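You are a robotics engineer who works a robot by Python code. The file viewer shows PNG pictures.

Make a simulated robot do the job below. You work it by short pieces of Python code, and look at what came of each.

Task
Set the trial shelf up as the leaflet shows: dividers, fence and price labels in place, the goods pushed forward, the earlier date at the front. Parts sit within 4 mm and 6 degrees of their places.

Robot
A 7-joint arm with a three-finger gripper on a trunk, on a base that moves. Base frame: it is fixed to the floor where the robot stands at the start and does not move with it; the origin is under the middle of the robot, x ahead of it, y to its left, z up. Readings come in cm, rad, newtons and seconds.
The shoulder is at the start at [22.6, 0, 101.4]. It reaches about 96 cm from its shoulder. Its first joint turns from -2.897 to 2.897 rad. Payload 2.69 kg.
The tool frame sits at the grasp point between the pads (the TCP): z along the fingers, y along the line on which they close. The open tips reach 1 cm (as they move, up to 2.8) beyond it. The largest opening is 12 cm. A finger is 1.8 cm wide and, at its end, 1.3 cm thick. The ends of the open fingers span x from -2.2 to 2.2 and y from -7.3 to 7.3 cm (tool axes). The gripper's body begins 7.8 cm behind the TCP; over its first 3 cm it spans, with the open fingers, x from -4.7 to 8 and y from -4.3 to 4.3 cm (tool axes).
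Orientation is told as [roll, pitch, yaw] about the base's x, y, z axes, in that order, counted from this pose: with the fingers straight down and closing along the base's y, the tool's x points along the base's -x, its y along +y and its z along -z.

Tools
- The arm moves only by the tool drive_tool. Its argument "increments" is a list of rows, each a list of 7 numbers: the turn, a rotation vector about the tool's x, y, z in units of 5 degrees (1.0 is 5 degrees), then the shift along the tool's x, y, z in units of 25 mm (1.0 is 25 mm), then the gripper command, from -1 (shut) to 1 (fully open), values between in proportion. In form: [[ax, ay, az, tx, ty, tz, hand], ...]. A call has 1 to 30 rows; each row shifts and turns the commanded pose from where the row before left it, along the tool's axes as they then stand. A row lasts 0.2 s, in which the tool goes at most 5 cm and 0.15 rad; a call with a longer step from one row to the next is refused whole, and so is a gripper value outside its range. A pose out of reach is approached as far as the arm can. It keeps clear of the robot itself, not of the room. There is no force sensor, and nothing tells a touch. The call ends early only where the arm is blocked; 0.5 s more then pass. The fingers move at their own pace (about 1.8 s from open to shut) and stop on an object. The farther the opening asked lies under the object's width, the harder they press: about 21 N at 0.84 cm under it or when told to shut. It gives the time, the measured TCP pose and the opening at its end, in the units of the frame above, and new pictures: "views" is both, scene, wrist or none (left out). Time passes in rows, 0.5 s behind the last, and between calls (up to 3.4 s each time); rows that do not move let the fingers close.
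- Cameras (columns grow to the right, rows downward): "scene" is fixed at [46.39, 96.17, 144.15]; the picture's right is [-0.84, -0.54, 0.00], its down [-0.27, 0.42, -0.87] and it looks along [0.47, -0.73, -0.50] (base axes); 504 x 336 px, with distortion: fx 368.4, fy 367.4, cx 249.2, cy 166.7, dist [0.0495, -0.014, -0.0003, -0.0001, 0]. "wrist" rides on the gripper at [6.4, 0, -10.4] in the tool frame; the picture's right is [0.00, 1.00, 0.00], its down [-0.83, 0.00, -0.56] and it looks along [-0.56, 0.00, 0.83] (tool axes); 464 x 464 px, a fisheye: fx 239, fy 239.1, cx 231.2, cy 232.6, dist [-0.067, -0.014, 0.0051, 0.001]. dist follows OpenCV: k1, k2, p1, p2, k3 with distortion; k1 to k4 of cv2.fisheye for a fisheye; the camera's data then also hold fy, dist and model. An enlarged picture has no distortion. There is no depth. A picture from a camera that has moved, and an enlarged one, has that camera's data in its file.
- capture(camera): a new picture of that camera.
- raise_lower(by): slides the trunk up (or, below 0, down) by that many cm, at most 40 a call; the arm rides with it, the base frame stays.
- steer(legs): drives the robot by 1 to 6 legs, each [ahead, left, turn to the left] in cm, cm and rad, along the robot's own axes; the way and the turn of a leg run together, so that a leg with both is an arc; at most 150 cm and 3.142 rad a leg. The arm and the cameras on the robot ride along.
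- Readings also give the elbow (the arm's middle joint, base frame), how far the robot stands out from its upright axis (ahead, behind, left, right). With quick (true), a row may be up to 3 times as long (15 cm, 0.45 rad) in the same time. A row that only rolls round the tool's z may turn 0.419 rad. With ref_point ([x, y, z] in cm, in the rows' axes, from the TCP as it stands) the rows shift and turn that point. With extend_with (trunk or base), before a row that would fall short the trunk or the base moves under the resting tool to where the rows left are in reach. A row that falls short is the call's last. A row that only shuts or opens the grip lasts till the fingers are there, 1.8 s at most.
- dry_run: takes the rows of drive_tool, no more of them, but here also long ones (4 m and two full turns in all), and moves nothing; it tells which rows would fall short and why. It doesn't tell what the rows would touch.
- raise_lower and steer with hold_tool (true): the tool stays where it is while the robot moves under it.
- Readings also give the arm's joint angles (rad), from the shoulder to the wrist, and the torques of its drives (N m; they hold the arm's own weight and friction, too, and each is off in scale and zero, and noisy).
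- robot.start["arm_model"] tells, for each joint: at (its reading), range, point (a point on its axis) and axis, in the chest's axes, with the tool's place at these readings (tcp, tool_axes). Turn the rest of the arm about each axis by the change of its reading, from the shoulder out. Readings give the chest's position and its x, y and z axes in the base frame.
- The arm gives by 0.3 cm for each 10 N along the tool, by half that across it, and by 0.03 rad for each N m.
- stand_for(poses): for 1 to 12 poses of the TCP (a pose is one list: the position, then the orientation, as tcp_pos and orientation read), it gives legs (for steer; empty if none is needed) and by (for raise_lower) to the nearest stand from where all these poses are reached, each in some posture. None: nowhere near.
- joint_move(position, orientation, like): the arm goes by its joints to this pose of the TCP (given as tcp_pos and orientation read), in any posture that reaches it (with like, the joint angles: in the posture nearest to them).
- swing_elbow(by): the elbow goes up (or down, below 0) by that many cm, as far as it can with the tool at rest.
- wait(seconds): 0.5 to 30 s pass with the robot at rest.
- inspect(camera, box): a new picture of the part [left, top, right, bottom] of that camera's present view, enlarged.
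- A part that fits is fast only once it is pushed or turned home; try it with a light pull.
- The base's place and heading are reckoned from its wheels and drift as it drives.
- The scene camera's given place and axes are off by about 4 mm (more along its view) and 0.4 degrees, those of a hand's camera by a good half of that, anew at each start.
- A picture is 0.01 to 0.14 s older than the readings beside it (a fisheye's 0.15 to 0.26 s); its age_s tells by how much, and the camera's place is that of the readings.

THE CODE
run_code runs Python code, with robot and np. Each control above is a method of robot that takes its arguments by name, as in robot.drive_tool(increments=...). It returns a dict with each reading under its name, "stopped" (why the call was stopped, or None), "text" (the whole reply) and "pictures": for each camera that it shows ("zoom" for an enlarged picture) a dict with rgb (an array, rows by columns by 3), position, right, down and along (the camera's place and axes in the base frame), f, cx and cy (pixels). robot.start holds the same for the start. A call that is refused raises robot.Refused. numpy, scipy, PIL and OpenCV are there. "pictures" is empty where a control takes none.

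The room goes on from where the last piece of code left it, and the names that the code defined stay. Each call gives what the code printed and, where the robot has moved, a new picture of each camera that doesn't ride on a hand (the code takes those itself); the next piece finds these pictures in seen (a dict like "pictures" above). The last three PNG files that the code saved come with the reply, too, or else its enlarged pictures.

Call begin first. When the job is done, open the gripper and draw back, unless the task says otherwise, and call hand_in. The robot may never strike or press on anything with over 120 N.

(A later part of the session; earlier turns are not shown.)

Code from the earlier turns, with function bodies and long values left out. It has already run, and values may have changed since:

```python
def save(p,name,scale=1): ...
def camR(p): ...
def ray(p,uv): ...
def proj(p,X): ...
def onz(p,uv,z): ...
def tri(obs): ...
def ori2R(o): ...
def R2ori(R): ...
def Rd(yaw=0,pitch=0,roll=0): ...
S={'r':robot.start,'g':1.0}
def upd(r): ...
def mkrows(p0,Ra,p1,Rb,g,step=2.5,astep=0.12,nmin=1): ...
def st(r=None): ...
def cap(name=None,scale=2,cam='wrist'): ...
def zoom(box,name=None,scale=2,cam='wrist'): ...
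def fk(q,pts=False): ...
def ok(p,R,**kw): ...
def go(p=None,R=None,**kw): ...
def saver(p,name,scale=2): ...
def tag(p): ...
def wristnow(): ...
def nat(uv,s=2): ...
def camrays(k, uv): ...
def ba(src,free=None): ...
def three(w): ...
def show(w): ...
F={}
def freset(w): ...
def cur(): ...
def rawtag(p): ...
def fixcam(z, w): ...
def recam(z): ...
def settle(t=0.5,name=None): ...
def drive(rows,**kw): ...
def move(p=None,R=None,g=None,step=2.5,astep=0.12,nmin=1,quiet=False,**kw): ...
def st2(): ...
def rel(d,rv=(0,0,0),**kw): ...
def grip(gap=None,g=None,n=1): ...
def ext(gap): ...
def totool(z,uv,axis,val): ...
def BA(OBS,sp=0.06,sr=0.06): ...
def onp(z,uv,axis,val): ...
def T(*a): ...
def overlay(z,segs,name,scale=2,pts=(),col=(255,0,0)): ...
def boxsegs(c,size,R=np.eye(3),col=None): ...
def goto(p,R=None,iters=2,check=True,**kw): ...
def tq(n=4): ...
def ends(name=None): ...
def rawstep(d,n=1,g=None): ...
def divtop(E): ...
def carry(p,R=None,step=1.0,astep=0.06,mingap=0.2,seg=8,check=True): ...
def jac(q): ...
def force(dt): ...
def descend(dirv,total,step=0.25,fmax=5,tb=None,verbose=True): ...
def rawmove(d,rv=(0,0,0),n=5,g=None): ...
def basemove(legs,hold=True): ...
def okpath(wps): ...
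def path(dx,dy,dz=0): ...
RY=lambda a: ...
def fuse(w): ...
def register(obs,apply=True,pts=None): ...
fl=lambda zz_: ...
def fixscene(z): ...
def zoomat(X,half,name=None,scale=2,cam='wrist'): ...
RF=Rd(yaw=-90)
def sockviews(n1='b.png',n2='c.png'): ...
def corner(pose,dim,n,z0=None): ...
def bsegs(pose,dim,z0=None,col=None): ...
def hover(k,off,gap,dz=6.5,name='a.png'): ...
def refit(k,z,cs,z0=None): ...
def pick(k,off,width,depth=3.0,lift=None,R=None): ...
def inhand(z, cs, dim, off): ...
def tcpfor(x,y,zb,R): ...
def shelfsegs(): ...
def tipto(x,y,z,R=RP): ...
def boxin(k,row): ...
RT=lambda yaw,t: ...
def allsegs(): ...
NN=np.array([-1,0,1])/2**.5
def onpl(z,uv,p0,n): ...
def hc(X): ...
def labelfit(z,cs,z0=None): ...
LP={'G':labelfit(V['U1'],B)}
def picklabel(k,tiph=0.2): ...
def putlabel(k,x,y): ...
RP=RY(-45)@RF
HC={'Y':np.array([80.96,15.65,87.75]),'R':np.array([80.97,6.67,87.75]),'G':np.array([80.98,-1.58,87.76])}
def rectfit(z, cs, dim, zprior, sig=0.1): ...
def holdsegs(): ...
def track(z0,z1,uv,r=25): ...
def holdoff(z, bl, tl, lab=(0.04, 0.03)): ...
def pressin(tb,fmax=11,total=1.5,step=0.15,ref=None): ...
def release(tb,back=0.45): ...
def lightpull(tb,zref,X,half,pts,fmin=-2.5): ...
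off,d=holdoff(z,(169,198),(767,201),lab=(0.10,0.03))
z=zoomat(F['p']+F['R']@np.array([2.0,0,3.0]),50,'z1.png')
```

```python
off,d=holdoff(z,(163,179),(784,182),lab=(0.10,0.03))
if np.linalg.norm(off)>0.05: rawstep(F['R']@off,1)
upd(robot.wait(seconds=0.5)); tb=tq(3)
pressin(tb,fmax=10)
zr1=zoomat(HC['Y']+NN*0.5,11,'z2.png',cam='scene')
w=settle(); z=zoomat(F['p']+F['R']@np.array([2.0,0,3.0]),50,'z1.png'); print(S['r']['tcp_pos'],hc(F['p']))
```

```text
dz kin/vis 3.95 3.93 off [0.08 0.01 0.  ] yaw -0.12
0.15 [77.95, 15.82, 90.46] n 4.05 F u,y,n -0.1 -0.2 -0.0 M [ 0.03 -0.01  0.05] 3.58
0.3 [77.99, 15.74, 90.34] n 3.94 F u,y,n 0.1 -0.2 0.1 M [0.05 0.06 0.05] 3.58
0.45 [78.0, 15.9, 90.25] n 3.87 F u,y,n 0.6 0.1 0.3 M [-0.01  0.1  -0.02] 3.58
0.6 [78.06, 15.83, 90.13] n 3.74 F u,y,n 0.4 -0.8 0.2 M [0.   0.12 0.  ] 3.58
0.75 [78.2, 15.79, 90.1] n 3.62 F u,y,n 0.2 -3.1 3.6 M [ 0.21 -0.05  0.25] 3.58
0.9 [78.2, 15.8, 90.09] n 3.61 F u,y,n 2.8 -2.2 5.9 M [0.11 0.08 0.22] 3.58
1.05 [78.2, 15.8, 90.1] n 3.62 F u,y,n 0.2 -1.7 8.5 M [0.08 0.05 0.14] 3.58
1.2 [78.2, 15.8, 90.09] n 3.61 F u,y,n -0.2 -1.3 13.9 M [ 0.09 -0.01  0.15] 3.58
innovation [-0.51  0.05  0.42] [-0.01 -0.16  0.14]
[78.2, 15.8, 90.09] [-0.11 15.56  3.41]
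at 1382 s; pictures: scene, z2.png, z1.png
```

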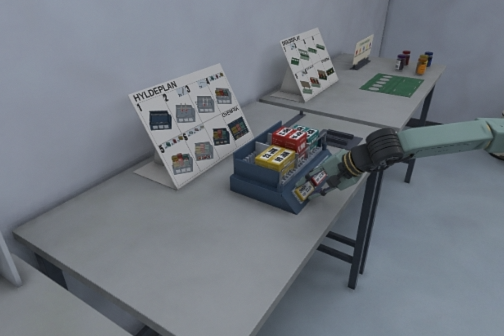

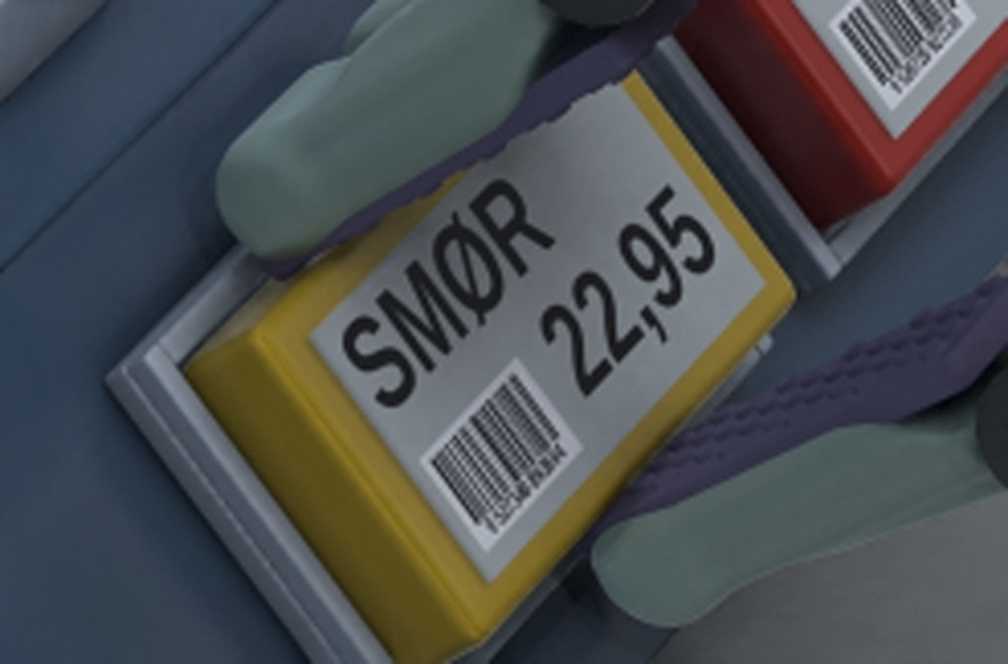

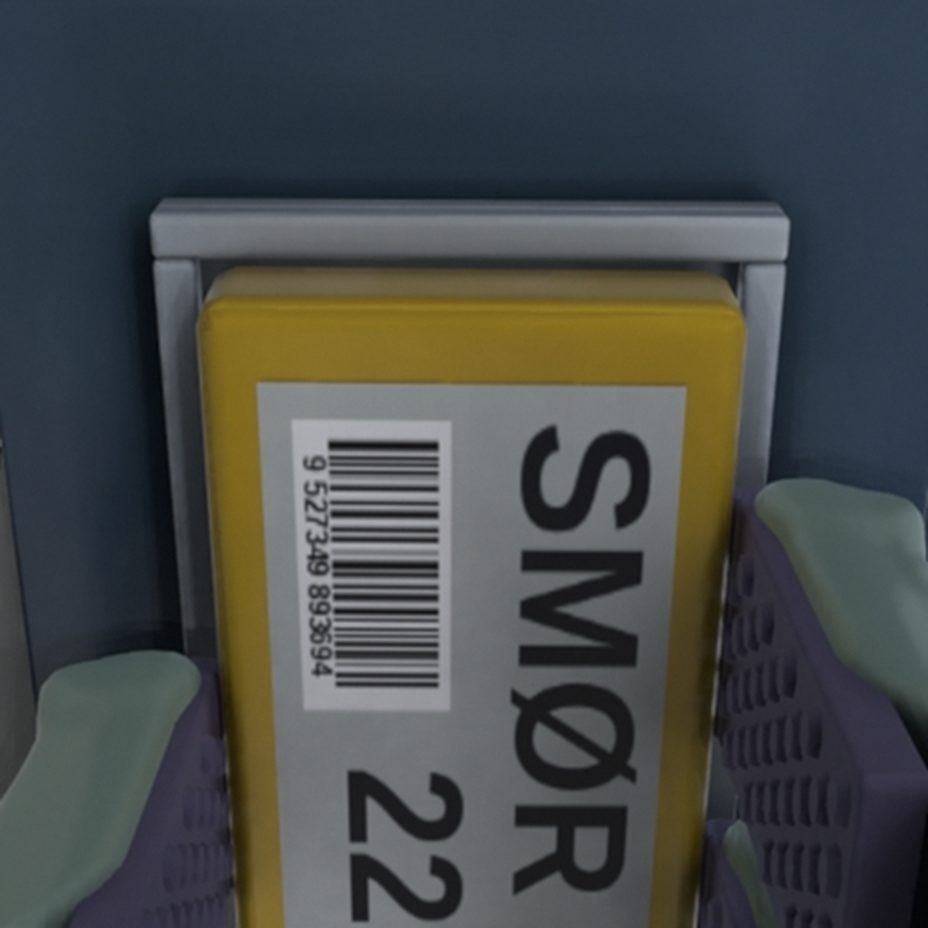

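```python
res=lightpull(tb,zr1,HC['Y']+NN*0.5,11,[(500,450),(630,300)],fmin=-2.0); print(res)
if res:
    release(tb,back=-0.15)
    z_=zoomat(HC['Y']+NN*0.5,11,None,cam='scene'); print(track(zr1,z_,[(500,450),(630,300)]))
z=zoomat(HC['Y']+[0,-4,0],90,'z1.png')
zs=zoomat(HC['R']+[4,0,4],40,'z2.png',cam='scene')
```

```text
0 [78.2, 15.79, 90.09] F u,y,n 0.6 -0.3 10.7 [[0.1, -0.1], [-0.0, -0.0]]
1 [78.2, 15.8, 90.09] F u,y,n 2.0 -0.3 6.6 [[0.1, -0.1], [0.0, 0.0]]
2 [78.21, 15.79, 90.1] F u,y,n -1.0 1.8 5.9 [[0.2, -0.4], [-0.0, -0.1]]
3 [78.21, 15.79, 90.1] F u,y,n 0.7 -0.2 5.4 [[0.2, -0.2], [0.0, 0.0]]
4 [78.21, 15.79, 90.1] F u,y,n 1.4 1.4 2.6 [[0.2, -0.3], [0.0, 0.0]]
5 [78.21, 15.79, 90.1] F u,y,n 1.3 1.8 2.2 [[0.2, -0.2], [0.0, 0.0]]
6 [78.21, 15.79, 90.1] F u,y,n 0.8 0.1 -0.4 [[0.1, -0.1], [0.1, -0.0]]
7 [78.21, 15.79, 90.1] F u,y,n 2.5 0.9 -1.9 [[0.2, -0.2], [0.1, 0.0]]
8 [78.05, 15.78, 90.19] F u,y,n -0.1 -0.3 0.0 [[24.2, -1.6], [23.7, -2.1]]
False
at 1403 s; pictures: scene, z1.png, z2.png
```

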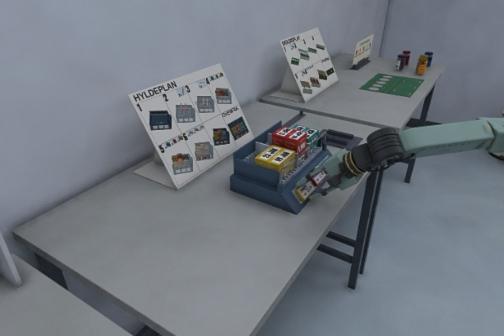

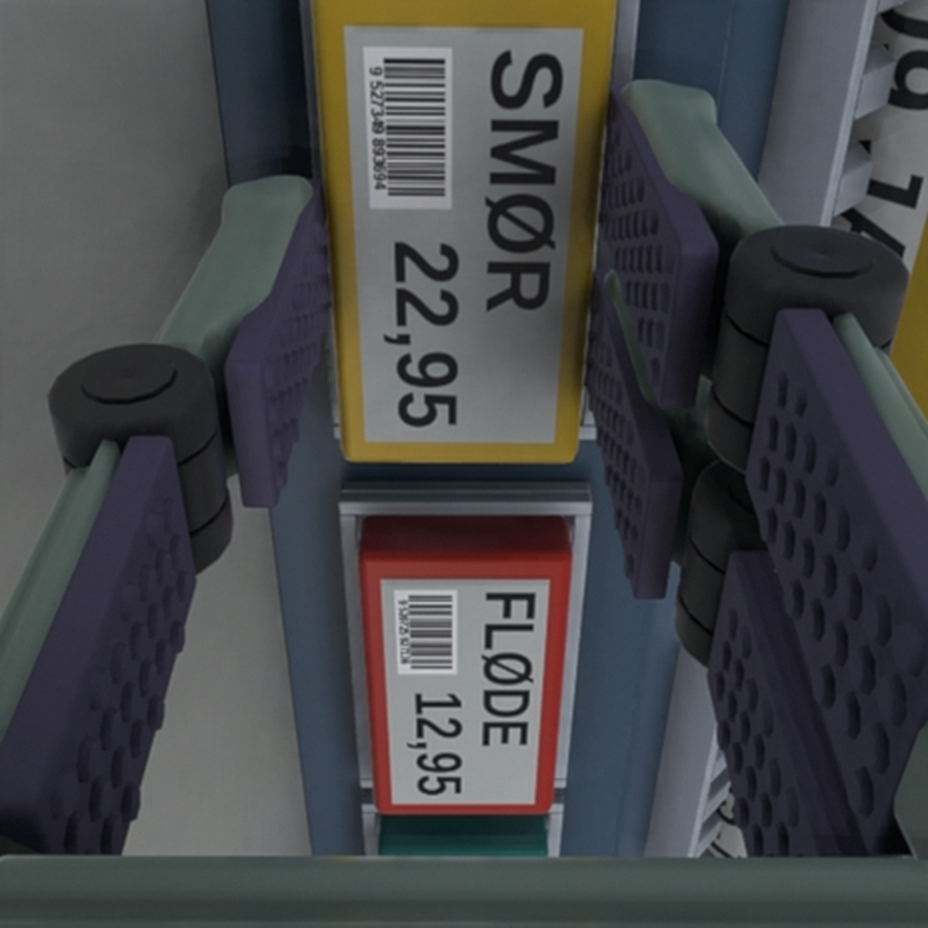

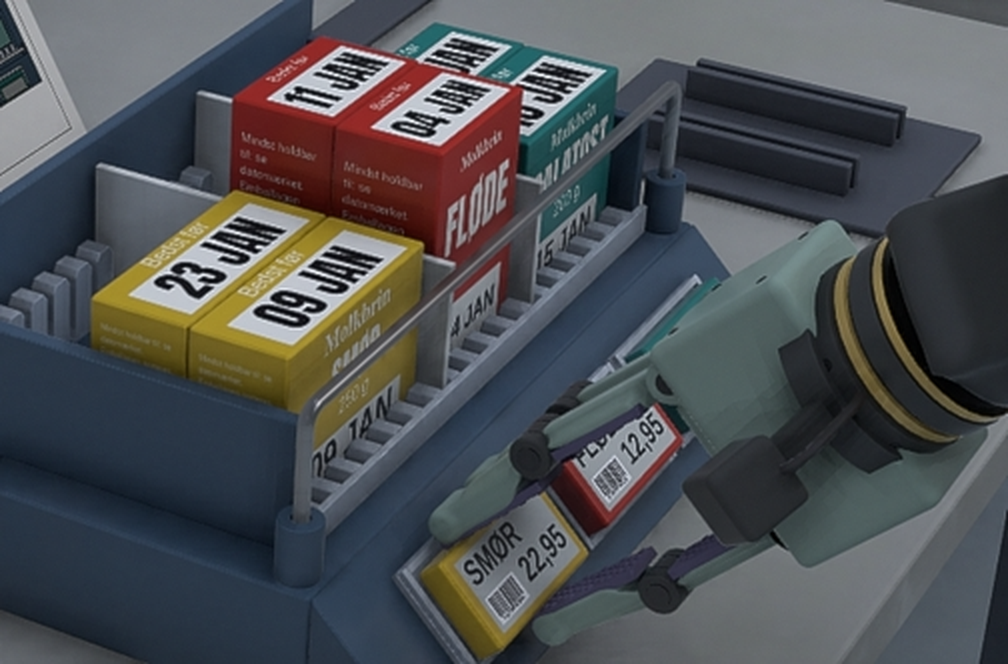

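```python
w=settle(); freset(w); w=settle(); z=zoomat(F['p']+F['R']@np.array([2.0,0,3.0]),50,'z1.png'); print(S['r']['tcp_pos'],hc(F['p']))
```

```text
innovation [ 0.46 -0.08 -0.54] [-0.01  0.15  0.05]
[78.05, 15.78, 90.19] [-0.08 15.41  3.59]
at 1404 s; pictures: scene, z1.png
```

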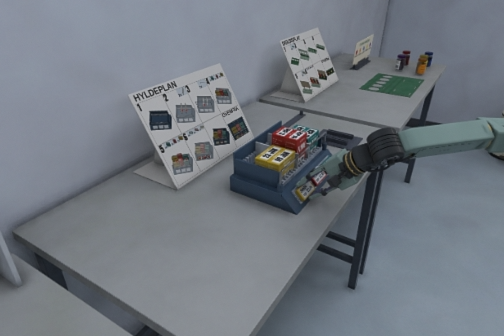

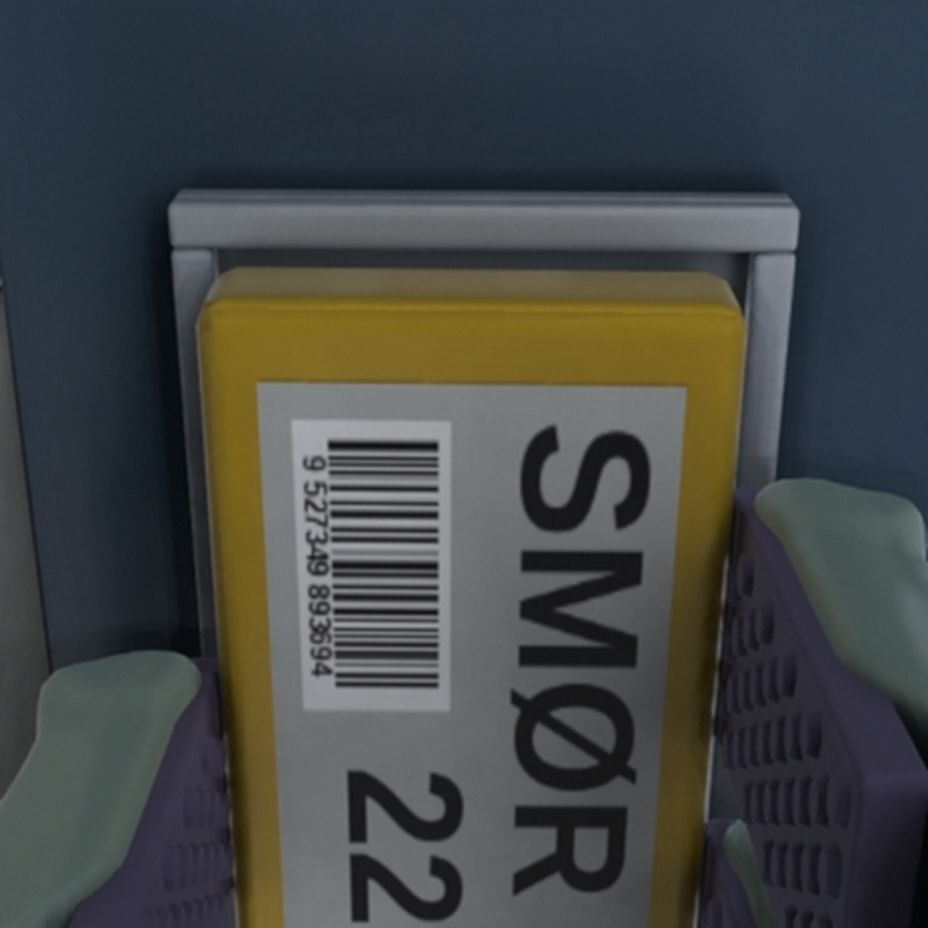

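```python
off,d=holdoff(z,(168,204),(800,209),lab=(0.10,0.03))
rawstep(NN*0.7+F['R']@off,3); w=settle(); rawstep(-NN*0.25,2); w=settle(); z=zoomat(F['p']+F['R']@np.array([2.0,0,3.0]),50,'z1.png'); print(S['r']['tcp_pos'],hc(F['p']))
```

```text
dz kin/vis 3.59 3.58 off [-0.02  0.08  0.  ] yaw 0.04
[77.77, 15.55, 90.76] [-0.   15.39  4.09]
at 1407 s; pictures: scene, z1.png
```

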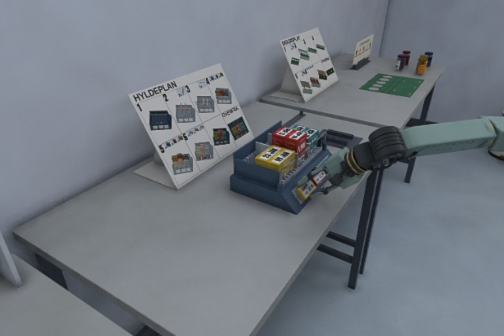

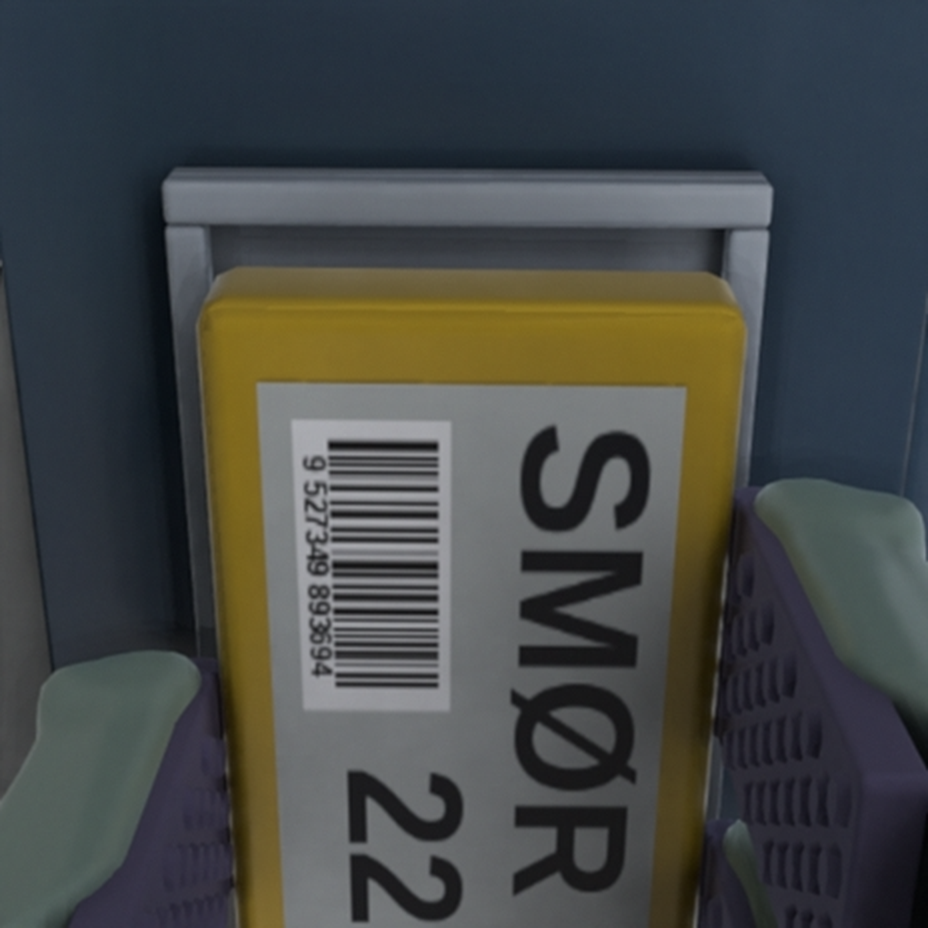

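```python
off,d=holdoff(z,(162,182),(773,186),lab=(0.10,0.03))
if np.linalg.norm(off)>0.06: rawstep(F['R']@off,1)
upd(robot.wait(seconds=0.5)); tb=tq(3)
done,f=pressin(tb,fmax=10,total=1.8)
z_=zoomat(HC['Y']+NN*0.5,11,None,cam='scene'); tr=track(zr1,z_,[(500,450),(630,300)]); print(tr)
if np.abs(tr).max()<0.8:
    w=settle(); release(tb,back=0.35)
    z_=zoomat(HC['Y']+NN*0.5,11,None,cam='scene'); print(track(zr1,z_,[(500,450),(630,300)]))
else: settle()
z=zoomat(HC['Y']+[0,-4,0],90,'z1.png')
zs=zoomat(HC['R']+[4,0,4],40,'z2.png',cam='scene')
```

```text
dz kin/vis 4.09 4.16 off [ 0.03 -0.03  0.  ] yaw -0.03
0.15 [77.81, 15.83, 90.69] n 4.31 F u,y,n 0.4 -0.1 -0.5 M [0.03 0.11 0.02] 3.58
0.3 [77.79, 15.83, 90.57] n 4.24 F u,y,n 0.4 0.1 -0.2 M [ 0.    0.08 -0.02] 3.58
0.45 [78.03, 15.73, 90.48] n 4.01 F u,y,n 0.2 -0.3 -0.4 M [0.05 0.06 0.04] 3.58
0.6 [78.06, 15.77, 90.3] n 3.86 F u,y,n 0.0 -0.0 -0.4 M [ 0.02 -0.    0.02] 3.58
0.75 [78.27, 15.76, 90.11] n 3.58 F u,y,n 0.4 0.0 -0.7 M [ 0.    0.09 -0.  ] 3.58
0.9 [78.23, 15.9, 90.11] n 3.61 F u,y,n -3.0 0.7 2.2 M [0.02 0.11 0.03] 3.58
1.05 [78.23, 15.9, 90.11] n 3.61 F u,y,n -2.8 0.8 7.6 M [0.03 0.08 0.01] 3.58
1.2 [78.23, 15.9, 90.11] n 3.61 F u,y,n -3.3 2.9 9.8 M [-0.08 -0.15 -0.13] 3.58
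1.35 [78.23, 15.9, 90.11] n 3.61 F u,y,n -2.8 0.9 13.0 M [0.1 0.1 0.1] 3.58
[[ 0.19 -0.07]
 [-0.02 -0.04]]
innovation [-0.45  0.2   0.46] [0.12 0.25 0.12]
F u,y,n -3.3 -0.2 5.1
innovation [ 0.41 -0.12 -0.3 ] [-0.03 -0.03 -0.08]
gap 4.86
t 1434.1 P [73.89 15.53 95.08] ori [ 44.83  -0.04 -90.  ] gap 4.86 q [ 1.51  1.74 -1.4   2.3  -1.94  1.06 -0.62] inn [ 0.09  0.09 -0.1 ] [ 0.1   0.02 -0.08]
[[ 0.21 -0.19]
 [-0.13 -0.24]]
at 1434 s; pictures: scene, z1.png, z2.png
```

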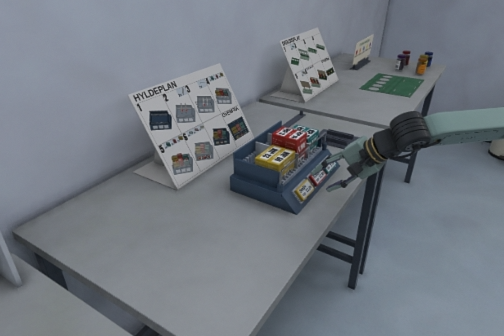

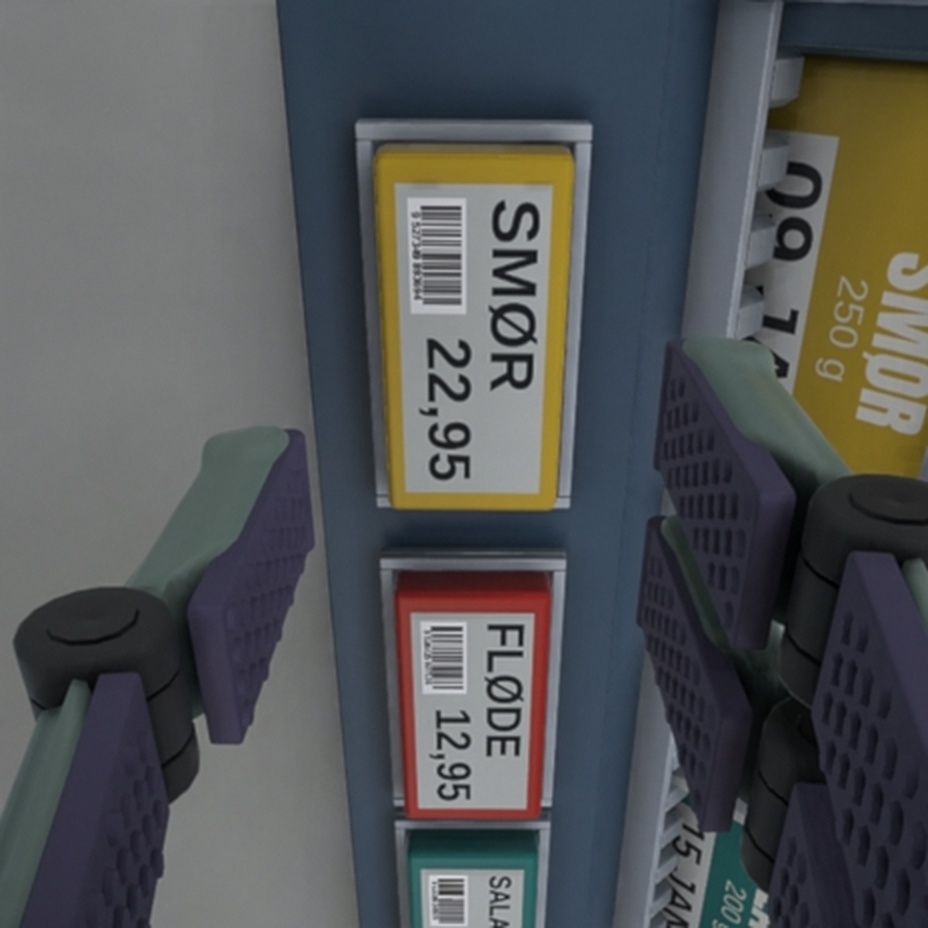

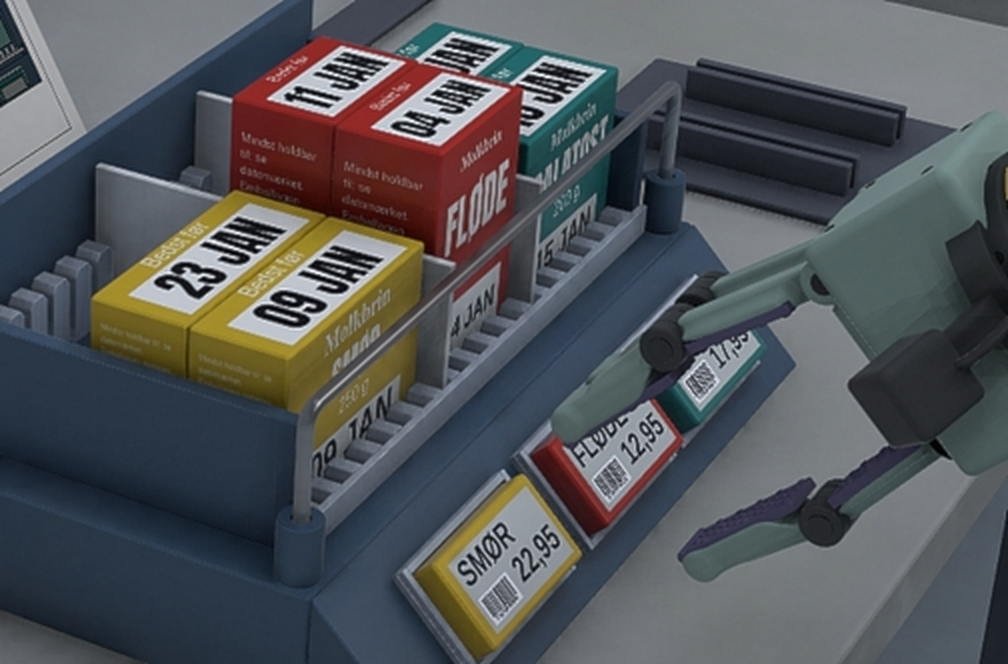

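```python
go([70,10,106],RP,quiet=True,step=2); grip(g=1.0)
Rv=RY(-25)@RF
print(ok([80,3,111],Rv))
go([80,3,111],Rv,step=2); print(S['r']['elbow'])
save(S['w'],'w.png')
z=zoomat(np.array([89,7,93]),125,'z1.png')
zl=zoom([120,60,270,190],'z2.png',2,'scene')
```

```text
every row is in reach
t 1440.5 P [ 79.8    3.04 110.96] ori [ 25.26   0.03 -89.78] gap 11.95 q [ 1.27  1.94 -1.23  1.43 -1.34  1.52 -1.31] inn [-0.22  0.04 -0.05] [ 0.04 -0.28  0.23]
[36.93, -2.79, 118.29]
at 1440 s; pictures: scene, w.png, z1.png, z2.png
```

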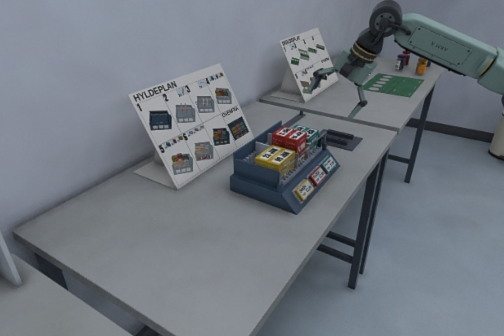

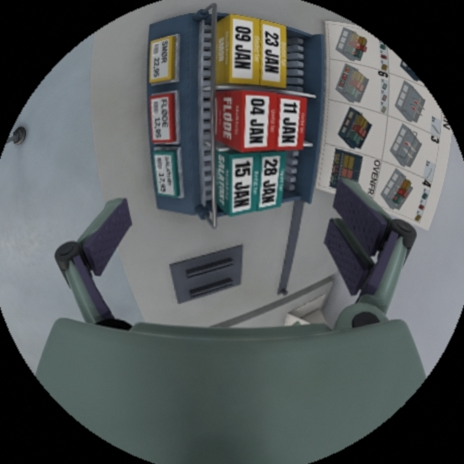

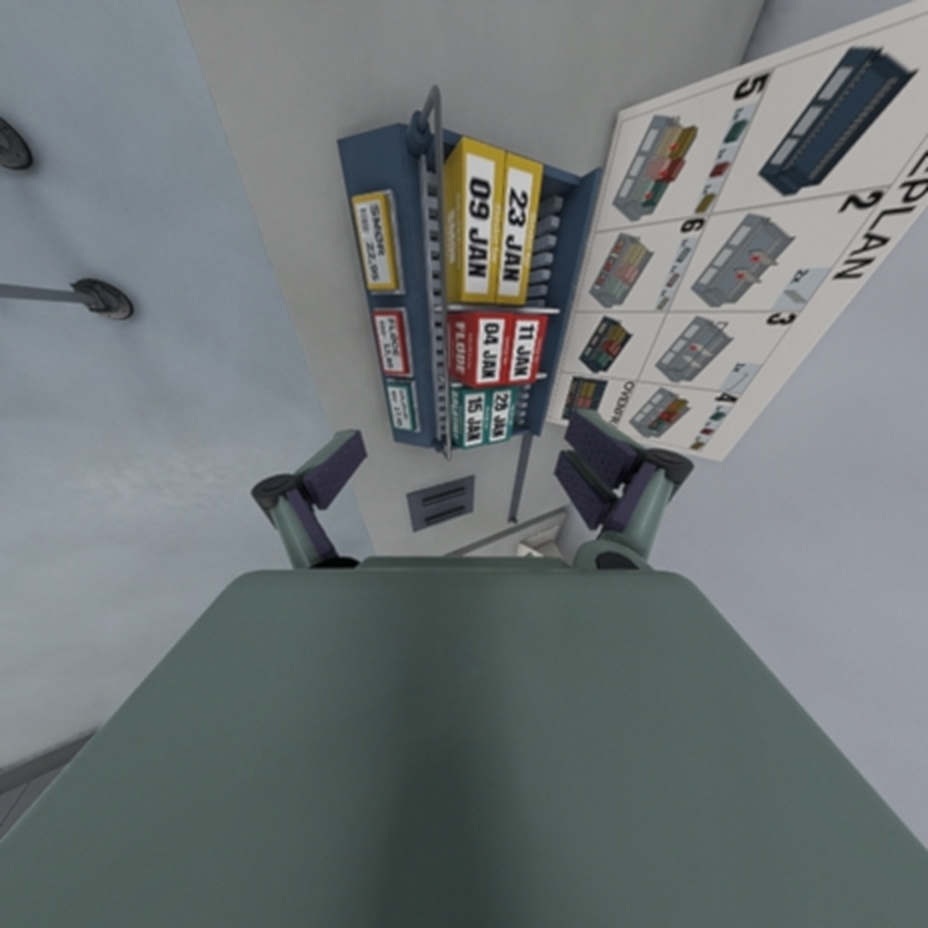

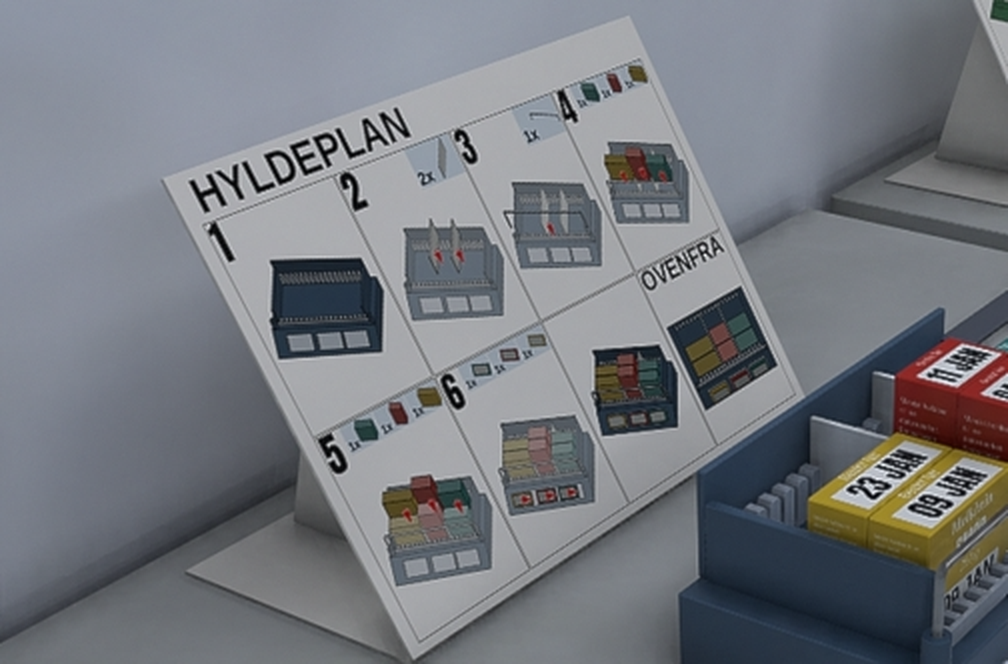

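```python
z=zoomat(np.array([89,2,94]),85,None)
segs=allsegs()
for k in 'YRG': segs+=boxsegs(HC[k]+NN*1.0,[6.0,2.8,0.0001],RP,(0,255,0))
overlay(z,segs,'z1.png')
za=zoomat(HC['R']+[6,0,4],42,None,cam='scene')
go([64,12,111],RP,step=2); upd(robot.wait(seconds=3))
zs=zoomat(HC['R']+[6,0,4],42,'z2.png',cam='scene')
overlay(zs,segs,'z3.png')
print(S['r']['finger_gap'],S['r']['tcp_pos'])
```

```text
innovation [ 0.27  0.03 -0.02] [-0.1   0.33 -0.26]
t 1443.4 P [ 64.27  12.03 110.98] ori [ 44.67  -0.1  -90.26] gap 11.95 q [ 1.76  1.79 -0.89  2.27 -1.42  1.29 -0.89] inn [ 0.27  0.03 -0.02] [-0.1   0.33 -0.26]
11.95 [63.95, 12.32, 110.97]
at 1446 s; pictures: scene, z1.png, z2.png, z3.png
```

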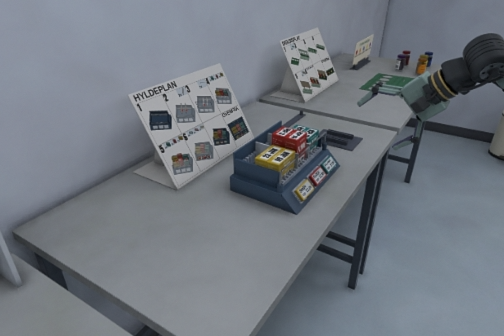

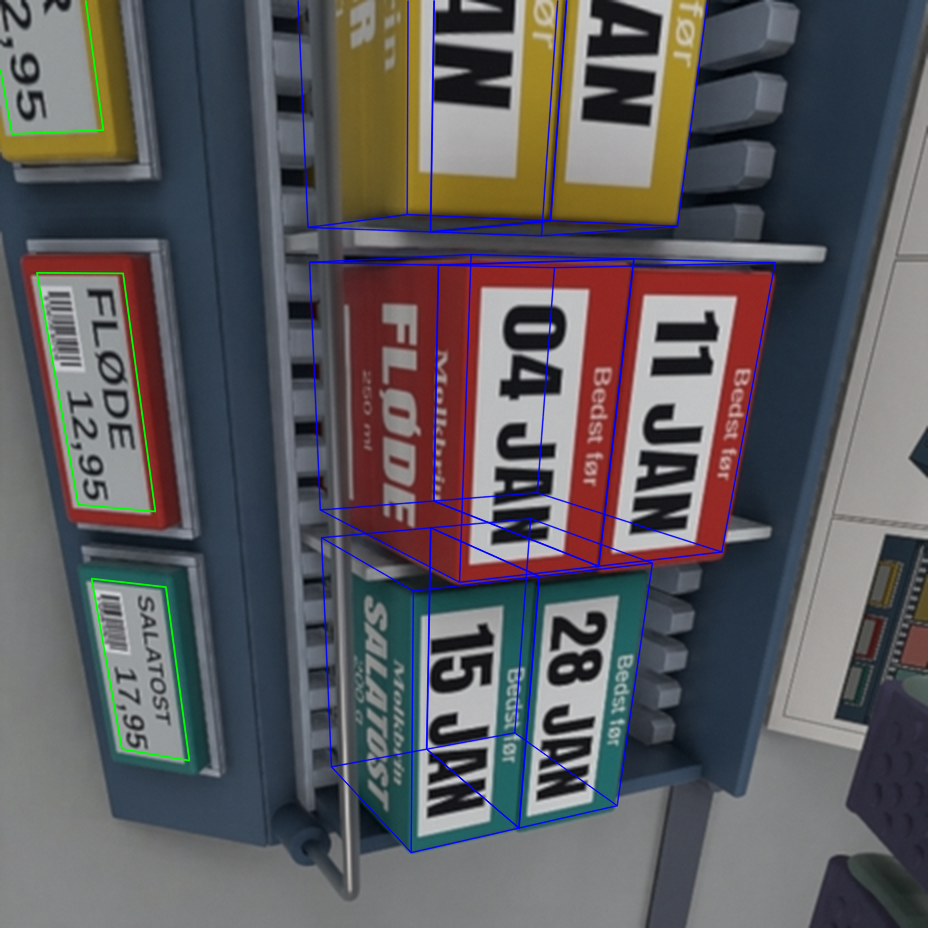

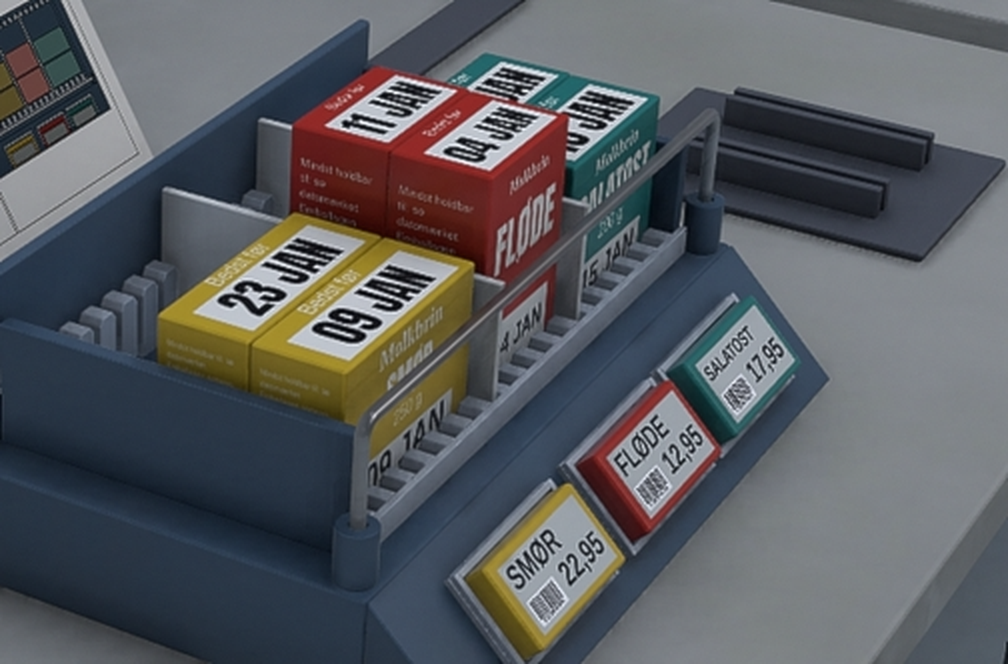

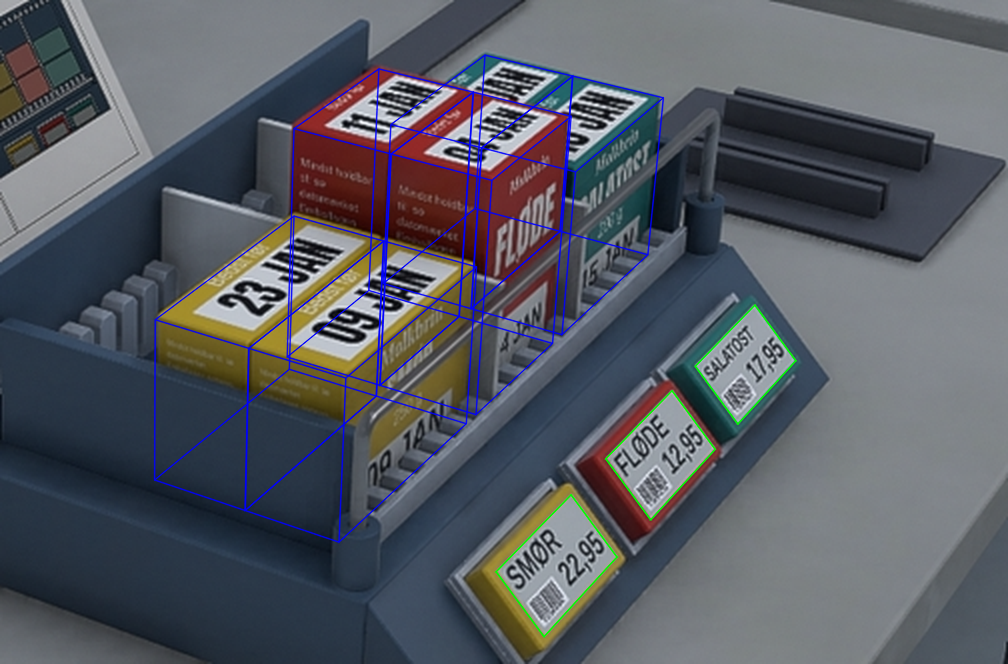

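Request:
hand_in()

```text
Handed in.
```

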